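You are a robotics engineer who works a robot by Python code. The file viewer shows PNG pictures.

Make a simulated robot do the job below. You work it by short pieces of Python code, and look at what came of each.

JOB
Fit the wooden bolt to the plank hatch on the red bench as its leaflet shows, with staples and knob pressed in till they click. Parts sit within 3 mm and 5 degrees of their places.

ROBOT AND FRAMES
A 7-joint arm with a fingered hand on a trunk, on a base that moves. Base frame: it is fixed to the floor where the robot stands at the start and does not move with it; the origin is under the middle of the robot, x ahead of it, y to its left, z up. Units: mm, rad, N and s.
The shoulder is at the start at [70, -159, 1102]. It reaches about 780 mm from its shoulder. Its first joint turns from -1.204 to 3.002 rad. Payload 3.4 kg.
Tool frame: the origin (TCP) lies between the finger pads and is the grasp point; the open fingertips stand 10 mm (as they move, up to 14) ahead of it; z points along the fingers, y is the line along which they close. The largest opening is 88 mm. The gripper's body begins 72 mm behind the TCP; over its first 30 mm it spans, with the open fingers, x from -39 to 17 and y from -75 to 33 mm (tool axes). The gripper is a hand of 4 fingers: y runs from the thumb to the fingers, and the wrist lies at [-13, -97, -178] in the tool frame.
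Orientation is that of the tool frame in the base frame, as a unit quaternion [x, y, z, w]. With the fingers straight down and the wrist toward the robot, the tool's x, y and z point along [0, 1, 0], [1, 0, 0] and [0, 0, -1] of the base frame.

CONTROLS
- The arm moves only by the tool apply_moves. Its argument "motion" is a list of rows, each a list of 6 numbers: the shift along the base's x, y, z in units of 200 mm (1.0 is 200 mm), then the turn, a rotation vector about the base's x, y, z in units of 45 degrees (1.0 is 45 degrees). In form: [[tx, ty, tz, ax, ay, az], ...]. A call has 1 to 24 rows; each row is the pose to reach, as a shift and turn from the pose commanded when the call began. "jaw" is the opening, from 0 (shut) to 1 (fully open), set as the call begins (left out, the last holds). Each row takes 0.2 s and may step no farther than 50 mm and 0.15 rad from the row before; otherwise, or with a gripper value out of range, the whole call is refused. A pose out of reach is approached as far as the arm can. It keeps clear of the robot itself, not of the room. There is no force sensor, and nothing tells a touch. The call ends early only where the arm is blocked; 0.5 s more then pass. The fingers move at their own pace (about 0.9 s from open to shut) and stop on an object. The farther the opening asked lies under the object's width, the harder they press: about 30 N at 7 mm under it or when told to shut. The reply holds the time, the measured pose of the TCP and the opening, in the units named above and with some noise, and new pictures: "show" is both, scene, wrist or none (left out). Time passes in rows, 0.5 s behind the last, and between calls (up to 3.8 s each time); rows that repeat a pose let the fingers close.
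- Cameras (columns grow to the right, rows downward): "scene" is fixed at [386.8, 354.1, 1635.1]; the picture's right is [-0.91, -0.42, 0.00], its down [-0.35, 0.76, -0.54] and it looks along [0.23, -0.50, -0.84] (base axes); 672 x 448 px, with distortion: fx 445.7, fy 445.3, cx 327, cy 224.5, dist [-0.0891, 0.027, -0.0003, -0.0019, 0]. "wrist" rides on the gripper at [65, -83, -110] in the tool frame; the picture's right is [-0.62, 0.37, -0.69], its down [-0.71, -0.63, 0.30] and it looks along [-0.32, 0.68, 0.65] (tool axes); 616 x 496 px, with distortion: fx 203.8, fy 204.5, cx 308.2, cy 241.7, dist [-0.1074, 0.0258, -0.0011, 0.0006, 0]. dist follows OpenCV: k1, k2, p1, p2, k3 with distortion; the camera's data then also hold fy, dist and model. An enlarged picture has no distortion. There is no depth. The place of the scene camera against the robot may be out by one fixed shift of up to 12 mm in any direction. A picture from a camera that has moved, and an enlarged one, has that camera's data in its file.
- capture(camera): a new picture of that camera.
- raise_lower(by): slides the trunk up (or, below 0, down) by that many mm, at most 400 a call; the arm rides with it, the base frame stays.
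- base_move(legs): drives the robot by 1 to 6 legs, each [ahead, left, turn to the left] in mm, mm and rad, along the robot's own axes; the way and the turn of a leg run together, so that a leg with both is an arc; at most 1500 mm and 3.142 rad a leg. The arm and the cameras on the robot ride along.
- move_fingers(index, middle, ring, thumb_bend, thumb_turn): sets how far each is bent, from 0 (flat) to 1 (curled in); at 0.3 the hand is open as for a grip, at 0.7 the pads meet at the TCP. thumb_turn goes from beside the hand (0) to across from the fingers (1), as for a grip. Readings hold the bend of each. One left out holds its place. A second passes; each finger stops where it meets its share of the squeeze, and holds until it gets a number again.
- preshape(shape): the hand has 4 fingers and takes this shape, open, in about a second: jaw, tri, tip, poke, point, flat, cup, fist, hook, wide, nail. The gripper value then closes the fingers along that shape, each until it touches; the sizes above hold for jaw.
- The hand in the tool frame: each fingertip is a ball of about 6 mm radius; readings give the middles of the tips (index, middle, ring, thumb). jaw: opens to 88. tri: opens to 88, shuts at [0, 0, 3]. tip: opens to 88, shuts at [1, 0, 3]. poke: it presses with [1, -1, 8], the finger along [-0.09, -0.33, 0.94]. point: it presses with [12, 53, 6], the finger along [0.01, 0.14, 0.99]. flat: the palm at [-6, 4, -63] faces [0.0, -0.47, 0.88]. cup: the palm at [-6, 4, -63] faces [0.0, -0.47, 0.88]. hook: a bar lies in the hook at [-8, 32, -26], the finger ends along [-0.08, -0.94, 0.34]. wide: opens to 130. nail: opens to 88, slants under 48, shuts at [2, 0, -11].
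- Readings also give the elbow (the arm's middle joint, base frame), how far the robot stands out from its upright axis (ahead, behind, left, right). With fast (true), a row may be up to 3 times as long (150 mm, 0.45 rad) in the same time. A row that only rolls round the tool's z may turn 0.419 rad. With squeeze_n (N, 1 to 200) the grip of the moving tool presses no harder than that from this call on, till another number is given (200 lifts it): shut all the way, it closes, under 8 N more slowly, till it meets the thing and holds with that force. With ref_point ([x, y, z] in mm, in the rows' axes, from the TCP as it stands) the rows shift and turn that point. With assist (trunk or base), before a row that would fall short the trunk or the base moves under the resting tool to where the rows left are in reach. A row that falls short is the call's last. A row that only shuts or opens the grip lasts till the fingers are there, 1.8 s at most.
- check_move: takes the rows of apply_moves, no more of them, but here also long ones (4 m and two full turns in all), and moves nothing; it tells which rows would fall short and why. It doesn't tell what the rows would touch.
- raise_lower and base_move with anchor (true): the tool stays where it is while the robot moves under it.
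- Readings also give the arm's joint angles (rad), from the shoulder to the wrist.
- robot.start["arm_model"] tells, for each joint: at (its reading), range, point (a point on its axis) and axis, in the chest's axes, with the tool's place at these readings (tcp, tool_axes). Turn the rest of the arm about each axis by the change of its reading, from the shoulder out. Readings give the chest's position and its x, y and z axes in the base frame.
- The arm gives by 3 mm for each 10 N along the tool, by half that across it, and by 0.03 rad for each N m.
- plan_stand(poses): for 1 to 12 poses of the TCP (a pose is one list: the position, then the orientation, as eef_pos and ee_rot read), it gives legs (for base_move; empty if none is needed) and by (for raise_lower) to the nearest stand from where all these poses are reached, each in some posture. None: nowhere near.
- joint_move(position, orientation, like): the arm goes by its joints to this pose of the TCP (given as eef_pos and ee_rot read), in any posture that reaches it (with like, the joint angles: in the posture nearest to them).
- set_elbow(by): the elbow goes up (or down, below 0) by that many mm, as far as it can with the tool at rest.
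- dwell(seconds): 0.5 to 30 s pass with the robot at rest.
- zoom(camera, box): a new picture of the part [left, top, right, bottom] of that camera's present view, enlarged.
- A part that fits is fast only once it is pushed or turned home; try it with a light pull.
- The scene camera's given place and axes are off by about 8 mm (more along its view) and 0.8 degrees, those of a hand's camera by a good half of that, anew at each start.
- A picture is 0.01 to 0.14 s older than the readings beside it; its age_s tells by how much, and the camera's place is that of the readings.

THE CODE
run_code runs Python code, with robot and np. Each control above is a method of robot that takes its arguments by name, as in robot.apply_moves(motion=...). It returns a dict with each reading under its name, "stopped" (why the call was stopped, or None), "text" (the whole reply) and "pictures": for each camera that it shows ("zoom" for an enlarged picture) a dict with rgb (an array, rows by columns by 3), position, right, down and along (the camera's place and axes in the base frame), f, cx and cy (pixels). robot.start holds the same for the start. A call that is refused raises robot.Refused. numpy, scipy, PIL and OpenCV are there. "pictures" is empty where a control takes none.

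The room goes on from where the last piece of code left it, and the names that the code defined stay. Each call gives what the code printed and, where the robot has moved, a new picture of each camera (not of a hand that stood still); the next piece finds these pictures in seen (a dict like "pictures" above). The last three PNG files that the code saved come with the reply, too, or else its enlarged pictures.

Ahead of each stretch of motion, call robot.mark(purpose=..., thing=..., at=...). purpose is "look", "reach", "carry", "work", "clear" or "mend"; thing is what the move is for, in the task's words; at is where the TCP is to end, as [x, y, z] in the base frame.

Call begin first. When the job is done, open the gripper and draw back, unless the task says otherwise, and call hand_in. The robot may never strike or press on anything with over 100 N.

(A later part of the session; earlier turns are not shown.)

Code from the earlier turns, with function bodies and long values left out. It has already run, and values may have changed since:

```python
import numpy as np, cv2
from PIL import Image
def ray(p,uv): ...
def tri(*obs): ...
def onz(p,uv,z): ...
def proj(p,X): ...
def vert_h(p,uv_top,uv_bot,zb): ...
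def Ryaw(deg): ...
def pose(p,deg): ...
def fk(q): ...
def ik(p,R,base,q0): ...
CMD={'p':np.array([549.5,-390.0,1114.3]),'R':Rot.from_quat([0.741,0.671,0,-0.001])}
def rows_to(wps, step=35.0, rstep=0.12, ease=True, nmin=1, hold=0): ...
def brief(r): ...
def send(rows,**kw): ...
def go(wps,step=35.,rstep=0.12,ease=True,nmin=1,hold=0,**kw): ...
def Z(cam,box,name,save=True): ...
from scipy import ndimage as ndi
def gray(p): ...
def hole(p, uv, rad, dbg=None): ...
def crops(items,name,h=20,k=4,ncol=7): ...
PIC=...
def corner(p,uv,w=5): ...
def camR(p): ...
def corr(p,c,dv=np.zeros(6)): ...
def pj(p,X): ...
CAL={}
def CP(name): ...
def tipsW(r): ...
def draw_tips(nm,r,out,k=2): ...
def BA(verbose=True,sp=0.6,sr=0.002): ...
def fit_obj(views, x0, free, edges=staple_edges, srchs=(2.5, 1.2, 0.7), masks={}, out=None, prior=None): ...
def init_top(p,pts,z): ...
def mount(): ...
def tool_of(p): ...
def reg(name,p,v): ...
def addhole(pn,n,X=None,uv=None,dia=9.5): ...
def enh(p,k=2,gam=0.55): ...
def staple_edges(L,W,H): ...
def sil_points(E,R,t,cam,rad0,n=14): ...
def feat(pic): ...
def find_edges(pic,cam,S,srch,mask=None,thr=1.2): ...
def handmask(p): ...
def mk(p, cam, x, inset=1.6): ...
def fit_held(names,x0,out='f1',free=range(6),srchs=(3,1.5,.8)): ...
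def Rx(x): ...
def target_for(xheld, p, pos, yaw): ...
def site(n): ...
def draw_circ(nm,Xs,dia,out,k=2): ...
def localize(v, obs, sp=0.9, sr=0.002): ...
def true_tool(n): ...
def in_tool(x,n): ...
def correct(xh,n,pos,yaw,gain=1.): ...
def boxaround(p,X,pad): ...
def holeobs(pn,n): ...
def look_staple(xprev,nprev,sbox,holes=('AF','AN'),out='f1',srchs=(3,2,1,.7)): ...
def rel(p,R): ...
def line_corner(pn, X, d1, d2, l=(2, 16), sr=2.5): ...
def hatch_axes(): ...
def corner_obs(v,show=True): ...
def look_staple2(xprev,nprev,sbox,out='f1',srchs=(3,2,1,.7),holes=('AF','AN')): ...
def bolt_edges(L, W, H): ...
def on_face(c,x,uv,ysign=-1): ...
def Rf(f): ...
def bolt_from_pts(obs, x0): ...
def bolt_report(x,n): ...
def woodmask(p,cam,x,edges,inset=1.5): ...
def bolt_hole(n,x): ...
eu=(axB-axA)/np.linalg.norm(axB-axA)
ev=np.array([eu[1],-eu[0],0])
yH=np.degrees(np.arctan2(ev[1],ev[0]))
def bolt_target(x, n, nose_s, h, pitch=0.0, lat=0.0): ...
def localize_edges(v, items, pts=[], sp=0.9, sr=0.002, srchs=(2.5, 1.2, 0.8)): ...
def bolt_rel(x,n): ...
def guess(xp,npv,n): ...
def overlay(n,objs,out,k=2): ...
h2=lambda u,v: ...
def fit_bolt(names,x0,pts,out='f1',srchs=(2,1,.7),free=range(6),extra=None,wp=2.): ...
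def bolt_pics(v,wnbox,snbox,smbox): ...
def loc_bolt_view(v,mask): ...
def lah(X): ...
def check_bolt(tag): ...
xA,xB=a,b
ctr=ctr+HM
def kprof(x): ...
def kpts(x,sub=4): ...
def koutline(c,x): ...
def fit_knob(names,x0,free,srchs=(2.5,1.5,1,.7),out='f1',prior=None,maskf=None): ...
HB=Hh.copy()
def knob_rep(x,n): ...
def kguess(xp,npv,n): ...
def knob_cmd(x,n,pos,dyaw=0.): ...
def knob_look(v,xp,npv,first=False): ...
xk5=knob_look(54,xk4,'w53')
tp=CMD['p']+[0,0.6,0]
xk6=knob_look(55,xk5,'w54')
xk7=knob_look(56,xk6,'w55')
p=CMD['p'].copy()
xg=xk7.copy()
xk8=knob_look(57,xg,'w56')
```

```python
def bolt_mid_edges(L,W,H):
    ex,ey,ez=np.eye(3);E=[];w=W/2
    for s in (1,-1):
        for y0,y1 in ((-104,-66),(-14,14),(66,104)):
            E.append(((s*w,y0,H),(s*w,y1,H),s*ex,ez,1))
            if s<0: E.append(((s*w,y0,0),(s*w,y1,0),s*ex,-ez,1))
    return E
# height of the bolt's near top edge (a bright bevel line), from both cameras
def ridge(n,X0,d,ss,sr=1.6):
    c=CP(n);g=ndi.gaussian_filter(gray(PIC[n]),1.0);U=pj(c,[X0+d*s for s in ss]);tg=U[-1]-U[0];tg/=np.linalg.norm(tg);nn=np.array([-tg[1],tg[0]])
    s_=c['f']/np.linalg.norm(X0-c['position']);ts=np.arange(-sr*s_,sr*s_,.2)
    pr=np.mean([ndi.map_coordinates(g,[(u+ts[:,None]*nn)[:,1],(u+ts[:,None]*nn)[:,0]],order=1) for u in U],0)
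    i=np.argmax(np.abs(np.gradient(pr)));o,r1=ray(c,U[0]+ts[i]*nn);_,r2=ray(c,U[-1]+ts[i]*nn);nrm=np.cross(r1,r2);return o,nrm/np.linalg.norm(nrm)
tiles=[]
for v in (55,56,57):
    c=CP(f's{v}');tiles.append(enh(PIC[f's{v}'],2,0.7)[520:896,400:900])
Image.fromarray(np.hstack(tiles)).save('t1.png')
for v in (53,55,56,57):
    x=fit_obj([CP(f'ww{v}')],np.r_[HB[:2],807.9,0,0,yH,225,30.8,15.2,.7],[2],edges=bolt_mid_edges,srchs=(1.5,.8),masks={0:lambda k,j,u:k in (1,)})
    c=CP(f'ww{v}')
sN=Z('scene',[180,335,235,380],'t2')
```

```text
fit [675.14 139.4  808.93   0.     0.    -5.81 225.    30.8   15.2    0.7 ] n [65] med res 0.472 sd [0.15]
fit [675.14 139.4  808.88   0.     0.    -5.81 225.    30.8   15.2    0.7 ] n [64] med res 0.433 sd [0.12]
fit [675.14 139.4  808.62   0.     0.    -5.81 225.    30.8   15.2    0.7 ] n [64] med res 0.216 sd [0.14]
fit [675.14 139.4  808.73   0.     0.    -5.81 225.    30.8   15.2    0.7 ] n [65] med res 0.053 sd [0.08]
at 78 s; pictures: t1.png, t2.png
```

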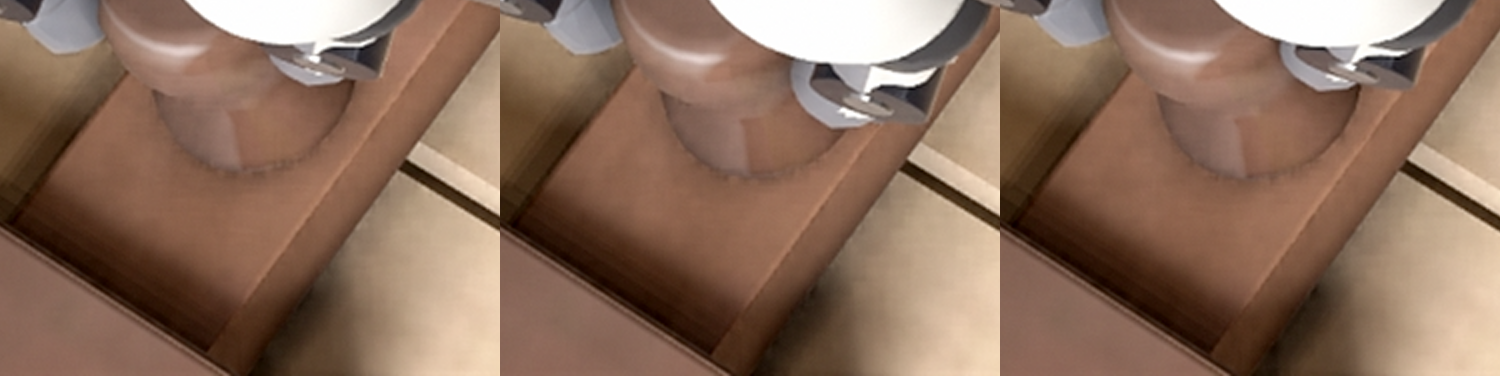

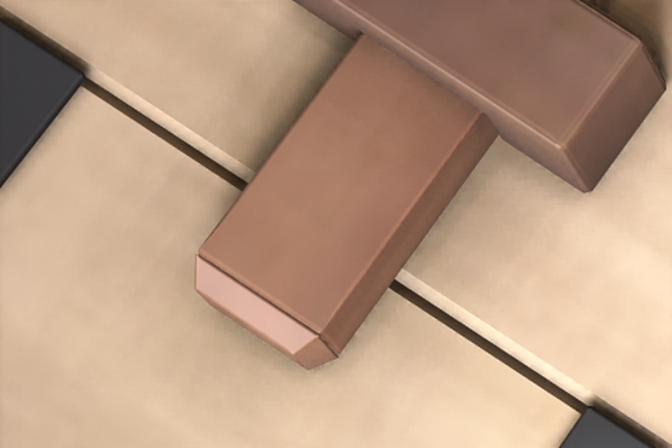

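```python
p=CMD['p'].copy()
robot.mark(purpose='work',thing='knob',at=list(p+[0,0,2.2]))
r=send([rel(p+[0,-0.4,2.2],CMD['R'])],show='none')
xg=xk8.copy()
xk9=knob_look(58,xg,'w57')
```

```text
t 79.1 stopped None pos [673.9, 140.8, 862.8] cmd [673.46 139.36 862.28] rot err deg [-0.17 -0.08  0.26] open 15.1
 q [2.084, -0.187, 0.881, 1.691, 1.199, 0.892, -1.173] elbow [494.5, -88.7, 1221.3] chest [189.7, 24.3, 1103.8] tips [[6.3, 15.8, 4.8], [-9.8, 12.7, 4.8], [-22.9, 23.8, 0.0], [-2.3, -13.5, 3.7]]
dv [-1.3   0.05  0.15] [-0.02  0.22 -0.  ] n [84, 43] med 0.06
knob [674.76 140.23 825.39  -0.81  -1.31  12.02   2.34   9.05   9.68  18.86  12.48  26.05  34.55  10.39  36.65] n [90, 69] med 0.121 sd [0.14 0.11 0.27 0.3  0.45]
tcp-cmd [-1.13  1.22 -0.02] knob base in tool [-0.15  0.1  36.95] axis in tool deg [-0.41 -2.31]
base-hole [-0.38  0.82  2.77] tip-hole [-0.12  0.66 -8.73] tilt [-0.81 -1.31]
at 79 s; pictures: scene, wrist, f1.png, t1.png
```

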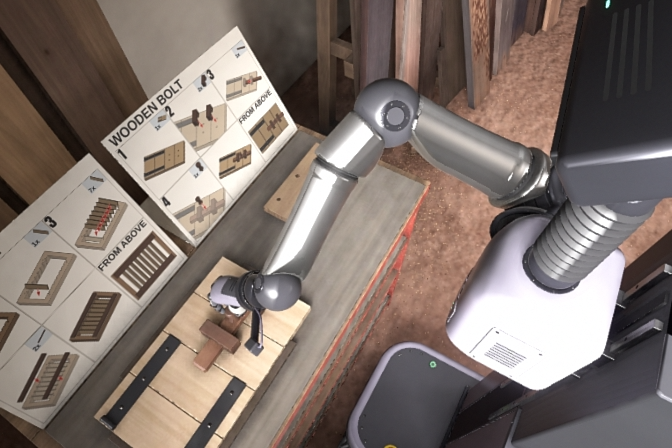

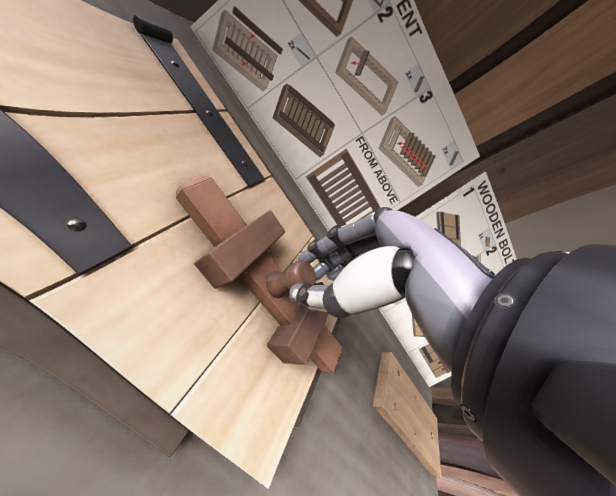

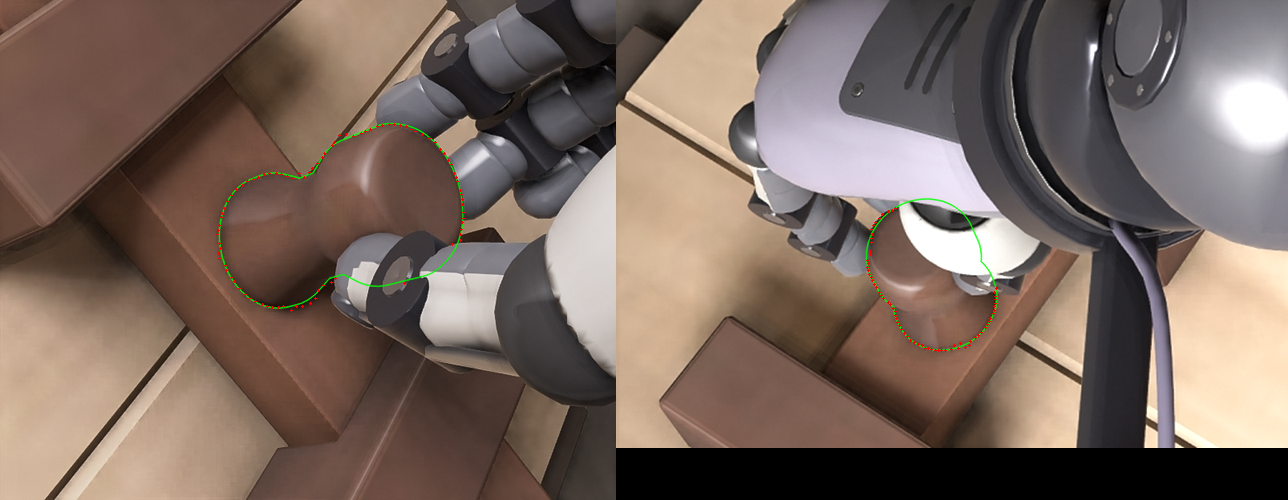

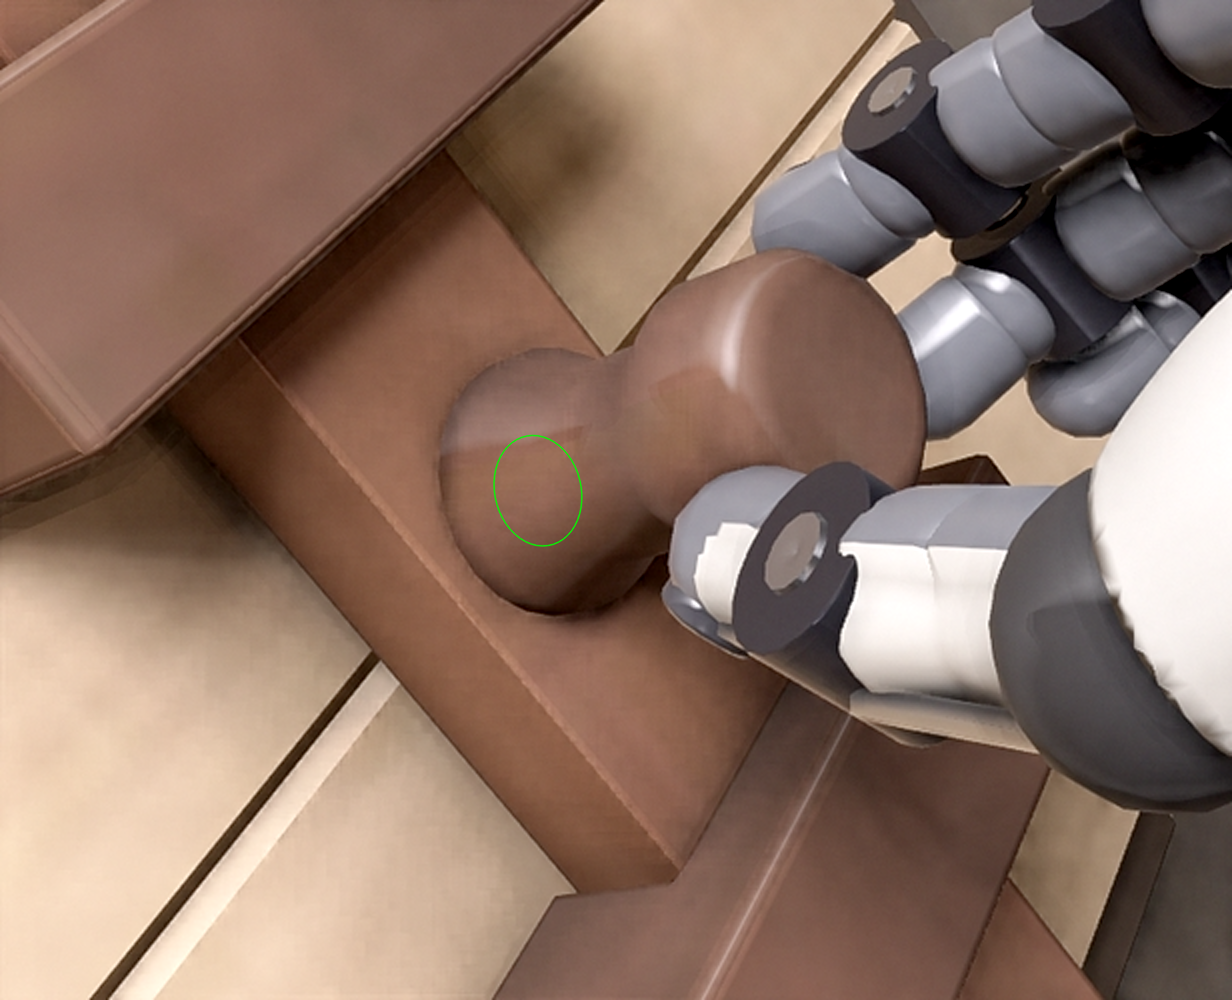

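```python
p=CMD['p'].copy()
robot.mark(purpose='work',thing='knob',at=list(p+[-0.8,-0.4,-13]))
r=send([rel(p+np.array([-0.8,-0.4,0])*min(1,z/8)-[0,0,z],CMD['R']) for z in (1,2,4,7,10,13)],jaw=0.0,squeeze_n=35,show='none')
xg=xk9.copy();xg[2]+=5
def knob_look2(v,x0):
    n=f'w{v}'
    reg(n,Z('wrist',[235,235,335,335],'x',False),v);reg(f's{v}',Z('scene',[205,280,265,335],'x',False),'S');reg(f'ww{v}',Z('wrist',[140,150,360,370],'x',False),v)
    full=corr(robot.capture(camera='wrist')['pictures']['wrist'],CAL['cw'])
    reg(f'wB{v}',Z('wrist',boxaround(full,xB[:3]+Rx(xB).apply([[-38,-13,0],[-38,13,0],[38,13,29],[38,-13,29],[-38,13,29]]),8),'x',False),v)
    reg(f'wc{v}',Z('wrist',boxaround(full,[CAL['X']['HN']],40),'x',False),v)
    PT=[(f'wc{v}',CAL['X']['HN'],line_corner(f'wc{v}',CAL['X']['HN'],ev,eu))]
    c=CP(f'ww{v}');uA=pj(c,xA[:3]+Rx(xA).apply([-18,0,15]))[0];dA=pj(c,xA[:3]+Rx(xA).apply([-38,0,15]))[0]-uA
    localize_edges(v,[(f'wB{v}',xB,None),(f'ww{v}',xA,lambda k,j,u:(u-uA)@dA<0)],PT)
    x=fit_knob([n,f's{v}'],x0,[0,1,2,3,4],srchs=(2,1.2,.8));knob_rep(x,n);print('base-hole',x[:3]-HB,'tilt',x[3:5]);return x
xk10=knob_look2(59,xk7)
```

```text
t 80.6 stopped None pos [673.2, 139.3, 860.8] cmd [672.66 138.96 849.28] rot err deg [-0.07 -0.81  0.03] open 6.0
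 q [2.077, -0.195, 0.873, 1.689, 1.175, 0.895, -1.148] elbow [497.0, -88.2, 1218.5] chest [188.0, 24.1, 1103.3] tips [[6.5, 14.6, 4.8], [-11.7, 12.0, 4.3], [-22.1, 4.5, -1.0], [-1.3, -11.1, 1.8]]
dv [-1.49  1.2  -0.1 ] [ 0.02  0.04 -0.09] n [84, 43] med 0.052
knob [674.7  139.62 823.78  -0.4   -0.4   12.02   2.34   9.05   9.68  18.86  12.48  26.05  34.55  10.39  36.65] n [86, 65] med 0.123 sd [0.13 0.1  0.21 0.3  0.31]
tcp-cmd [-1.16  0.95 11.19] knob base in tool [-0.15  0.23 36.83] axis in tool deg [-0.02 -4.22]
base-hole [-0.43  0.22  1.16] tilt [-0.4 -0.4]
at 81 s; pictures: scene, wrist, f1.png
```

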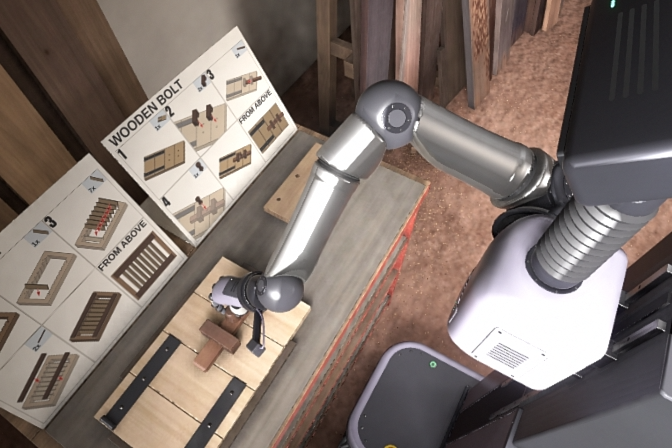

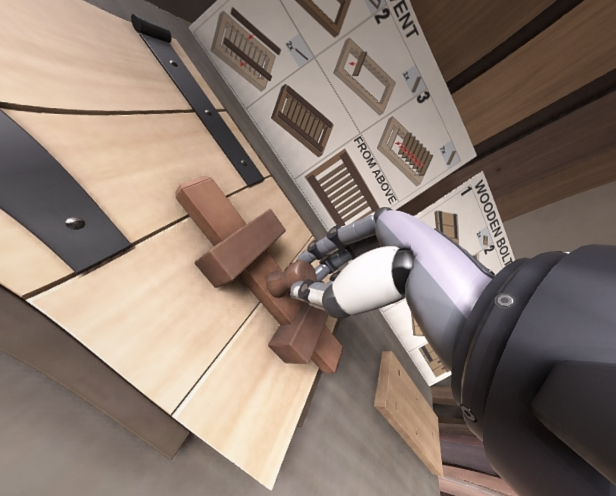

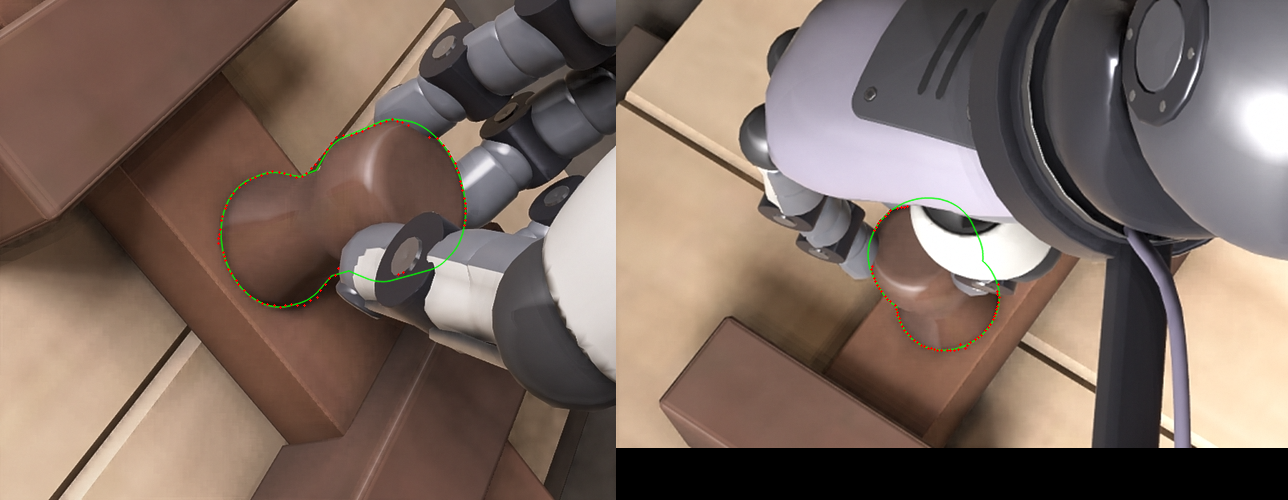

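```python
p=CMD['p'].copy()
robot.mark(purpose='work',thing='knob',at=list(p+[0.6,0,14.5]))
r=send([rel(p+[0.6*min(1,z/10),0,z],CMD['R']) for z in (5,10,13,14.5)],show='none')
xk11=knob_look2(60,xk10)
```

```text
t 81.7 stopped None pos [673.2, 138.8, 862.0] cmd [673.26 138.96 863.78] rot err deg [-0.09 -0.16  0.35] open 5.5
 q [2.089, -0.183, 0.881, 1.7, 1.196, 0.892, -1.168] elbow [492.7, -93.4, 1221.1] chest [190.4, 25.2, 1103.7] tips [[6.5, 14.6, 4.8], [-11.7, 12.0, 4.3], [-22.1, 4.5, -1.0], [-1.3, -11.1, 1.8]]
dv [-1.49  0.18  0.17] [-0.01 -0.01 -0.02] n [84, 45] med 0.042
knob [674.94 139.34 824.55  -0.34   0.04  12.02   2.34   9.05   9.68  18.86  12.48  26.05  34.55  10.39  36.65] n [82, 64] med 0.1 sd [0.14 0.11 0.23 0.28 0.31]
tcp-cmd [-1.32  0.35 -1.34] knob base in tool [ 0.25  0.47 38.01] axis in tool deg [ 0.17 -3.88]
base-hole [-0.2  -0.06  1.93] tilt [-0.34  0.04]
at 82 s; pictures: scene, wrist, f1.png
```

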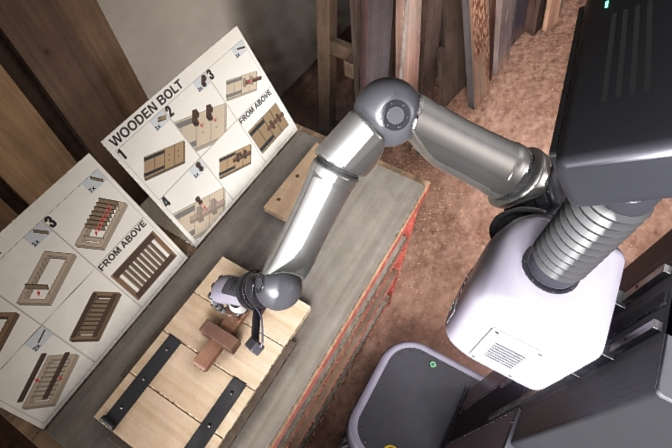

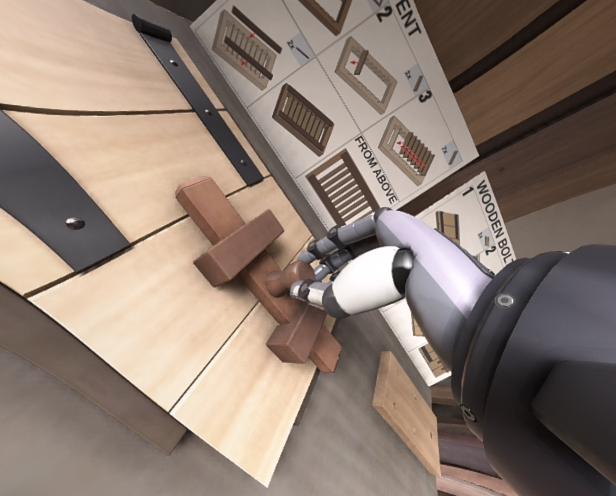

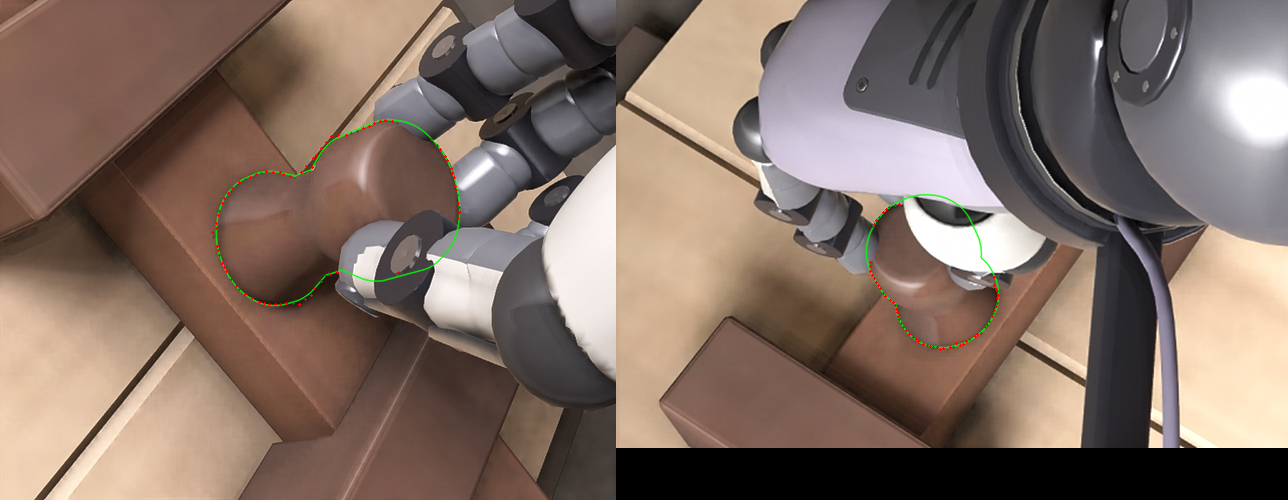

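```python
p=CMD['p'].copy();end=np.array([615,20,965.])
robot.mark(purpose='clear',thing='knob',at=list(end))
rows=[rel(p+[0,0,z],CMD['R']) for z in (-2,-2,6,22)]
q=p+[0,0,22]
rows+=[rel(q+(end-q)*np.array([f,f,g]),CMD['R']) for f,g in ((.1,.3),(.35,.58),(.62,.8),(.86,.94),(1,1))]
r=send(rows,jaw=1.0,show='both')
reg('sF',Z('scene',[180,262,292,378],'sF'),'S');reg('sFk',Z('scene',[205,290,265,340],'x',False),'S')
full=corr(r['pictures']['wrist'],CAL['cw'])
reg('wF',Z('wrist',boxaround(full,[ctr+eu*120,ctr-eu*120,xA[:3]+ev*45+[0,0,30],xB[:3]-ev*45,xB[:3]+ev*45+[0,0,30],xA[:3]-ev*45],8),'wF'),70)
```

```text
t 84.1 stopped None pos [615.2, 22.1, 967.4] cmd [615.  20. 965.] rot err deg [-0.15 -0.08 -0.22] open 81.6
 q [2.463, 0.304, 0.915, 2.231, 1.286, 0.92, -1.283] elbow [424.9, -218.4, 1305.8] chest [188.8, 23.5, 1101.9] tips [[4.4, 45.6, 3.3], [-10.3, 49.3, 3.8], [-23.4, 49.5, 0.7], [0.0, -49.5, 0.1]]
at 86 s; pictures: scene, wrist, sF.png, wF.png
```

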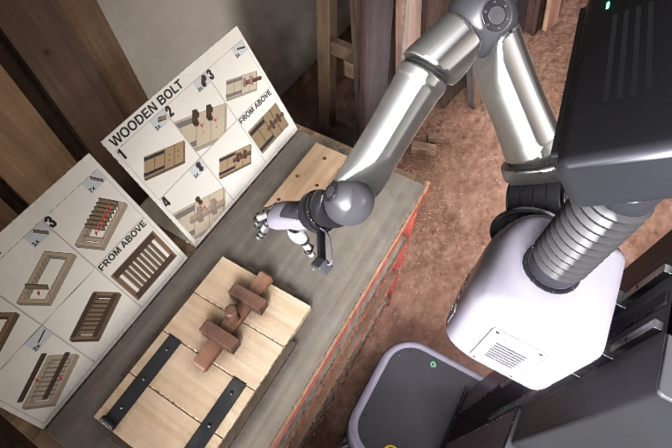

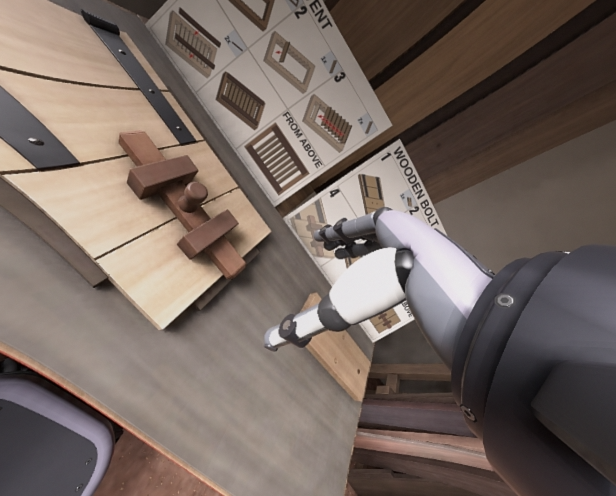

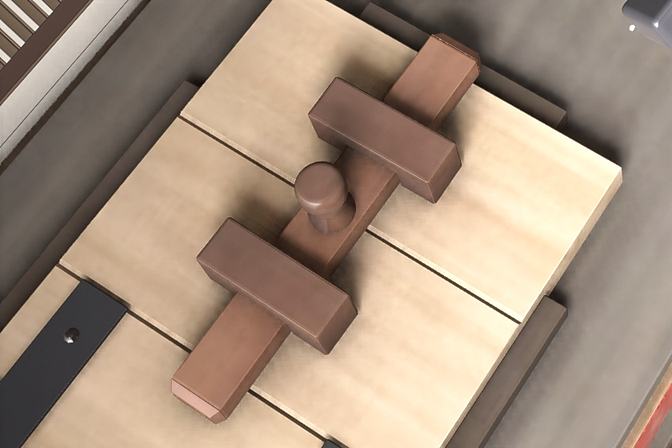

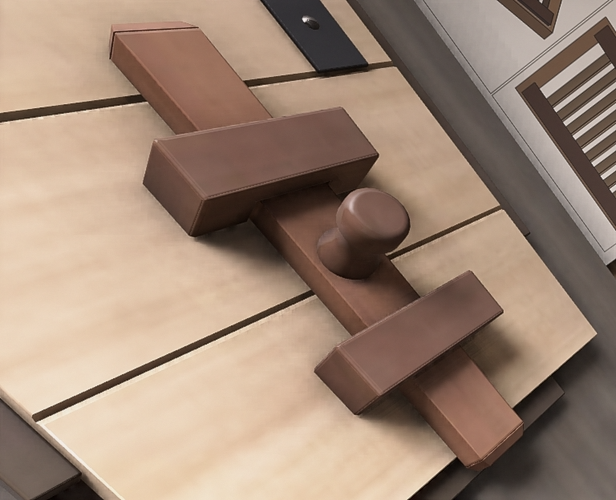

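```python
reg('wFk',Z('wrist',[165,170,225,225],'x',False),70)
localize_edges(70,[('wF',xA,None),('wF',xB,None)])
fa=fit_obj([CP('sF'),CP('wF')],xA,range(6),srchs=(1.5,.7));fb=fit_obj([CP('sF'),CP('wF')],xB,range(6),srchs=(1.5,.7))
fk_=fit_knob(['sFk','wFk'],xk10,[0,1,2,3,4],srchs=(2,1.2,.8))
m=(fa[:3]+fb[:3])/2
print('staple A vs holes',fa[:3]-site('A')[0],fa[3:6]-[0,0,yH]);print('staple B vs holes',fb[:3]-site('B')[0],fb[3:6]-[0,0,yH])
print('knob vs midway: lat',(fk_[:3]-m)@ev,'along',(fk_[:3]-m)@eu,'z',fk_[2],'tilt',fk_[3:5])
print('bolt ends',[lah(onz(CP('sF'),q,823.1))-lah(ctr) for q in [(172,379),(218,409),(431,36),(478,60)]])
```

```text
dv [-2.03  0.12  0.78] [-0.02 -0.12 -0.02] n [96, 93] med 0.081
fit [671.28  94.25 807.44  -0.34  -0.33  -5.06  76.    25.8   28.8    1.5 ] n [98, 79] med res 0.076 sd [0.14 0.08 0.21 0.28 0.37 0.08]
fit [679.99 184.1  808.12  -0.67   0.46  -6.74  76.    25.8   28.8    1.5 ] n [97, 93] med res 0.078 sd [0.09 0.05 0.13 0.24 0.28 0.08]
knob [675.58 139.5  822.92  -0.08  -0.06  12.02   2.34   9.05   9.68  18.86  12.48  26.05  34.55  10.39  36.65] n [106, 110] med 0.154 sd [0.09 0.06 0.14 0.15 0.22]
staple A vs holes [ 0.59 -0.58  0.72] [-0.34 -0.33  0.74]
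staple B vs holes [ 0.23 -0.29  1.4 ] [-0.67  0.46 -0.94]
knob vs midway: lat -0.08591074896462064 along 0.31723196863562086 z 822.9216259078456 tilt [-0.08 -0.06]
bolt ends [array([ 14.43, 107.52,  16.38]), array([-13.64, 107.32,  16.38]), array([  13.76, -105.86,   16.38]), array([ -16.15, -106.98,   16.38])]
at 88 s; pictures: f1.png
```

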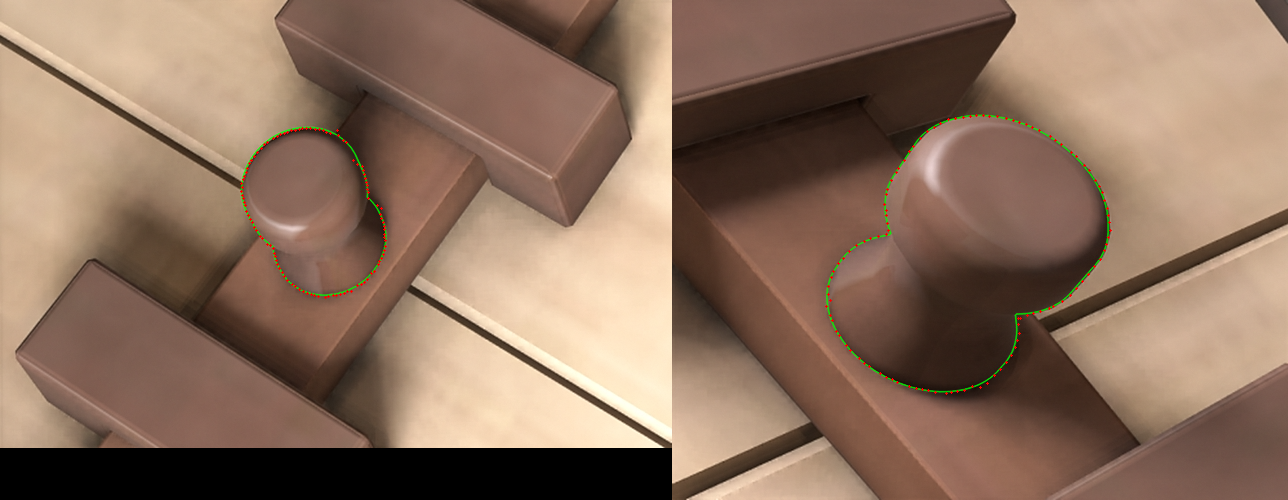

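Request:
hand_in()

```text
Handed in.
```

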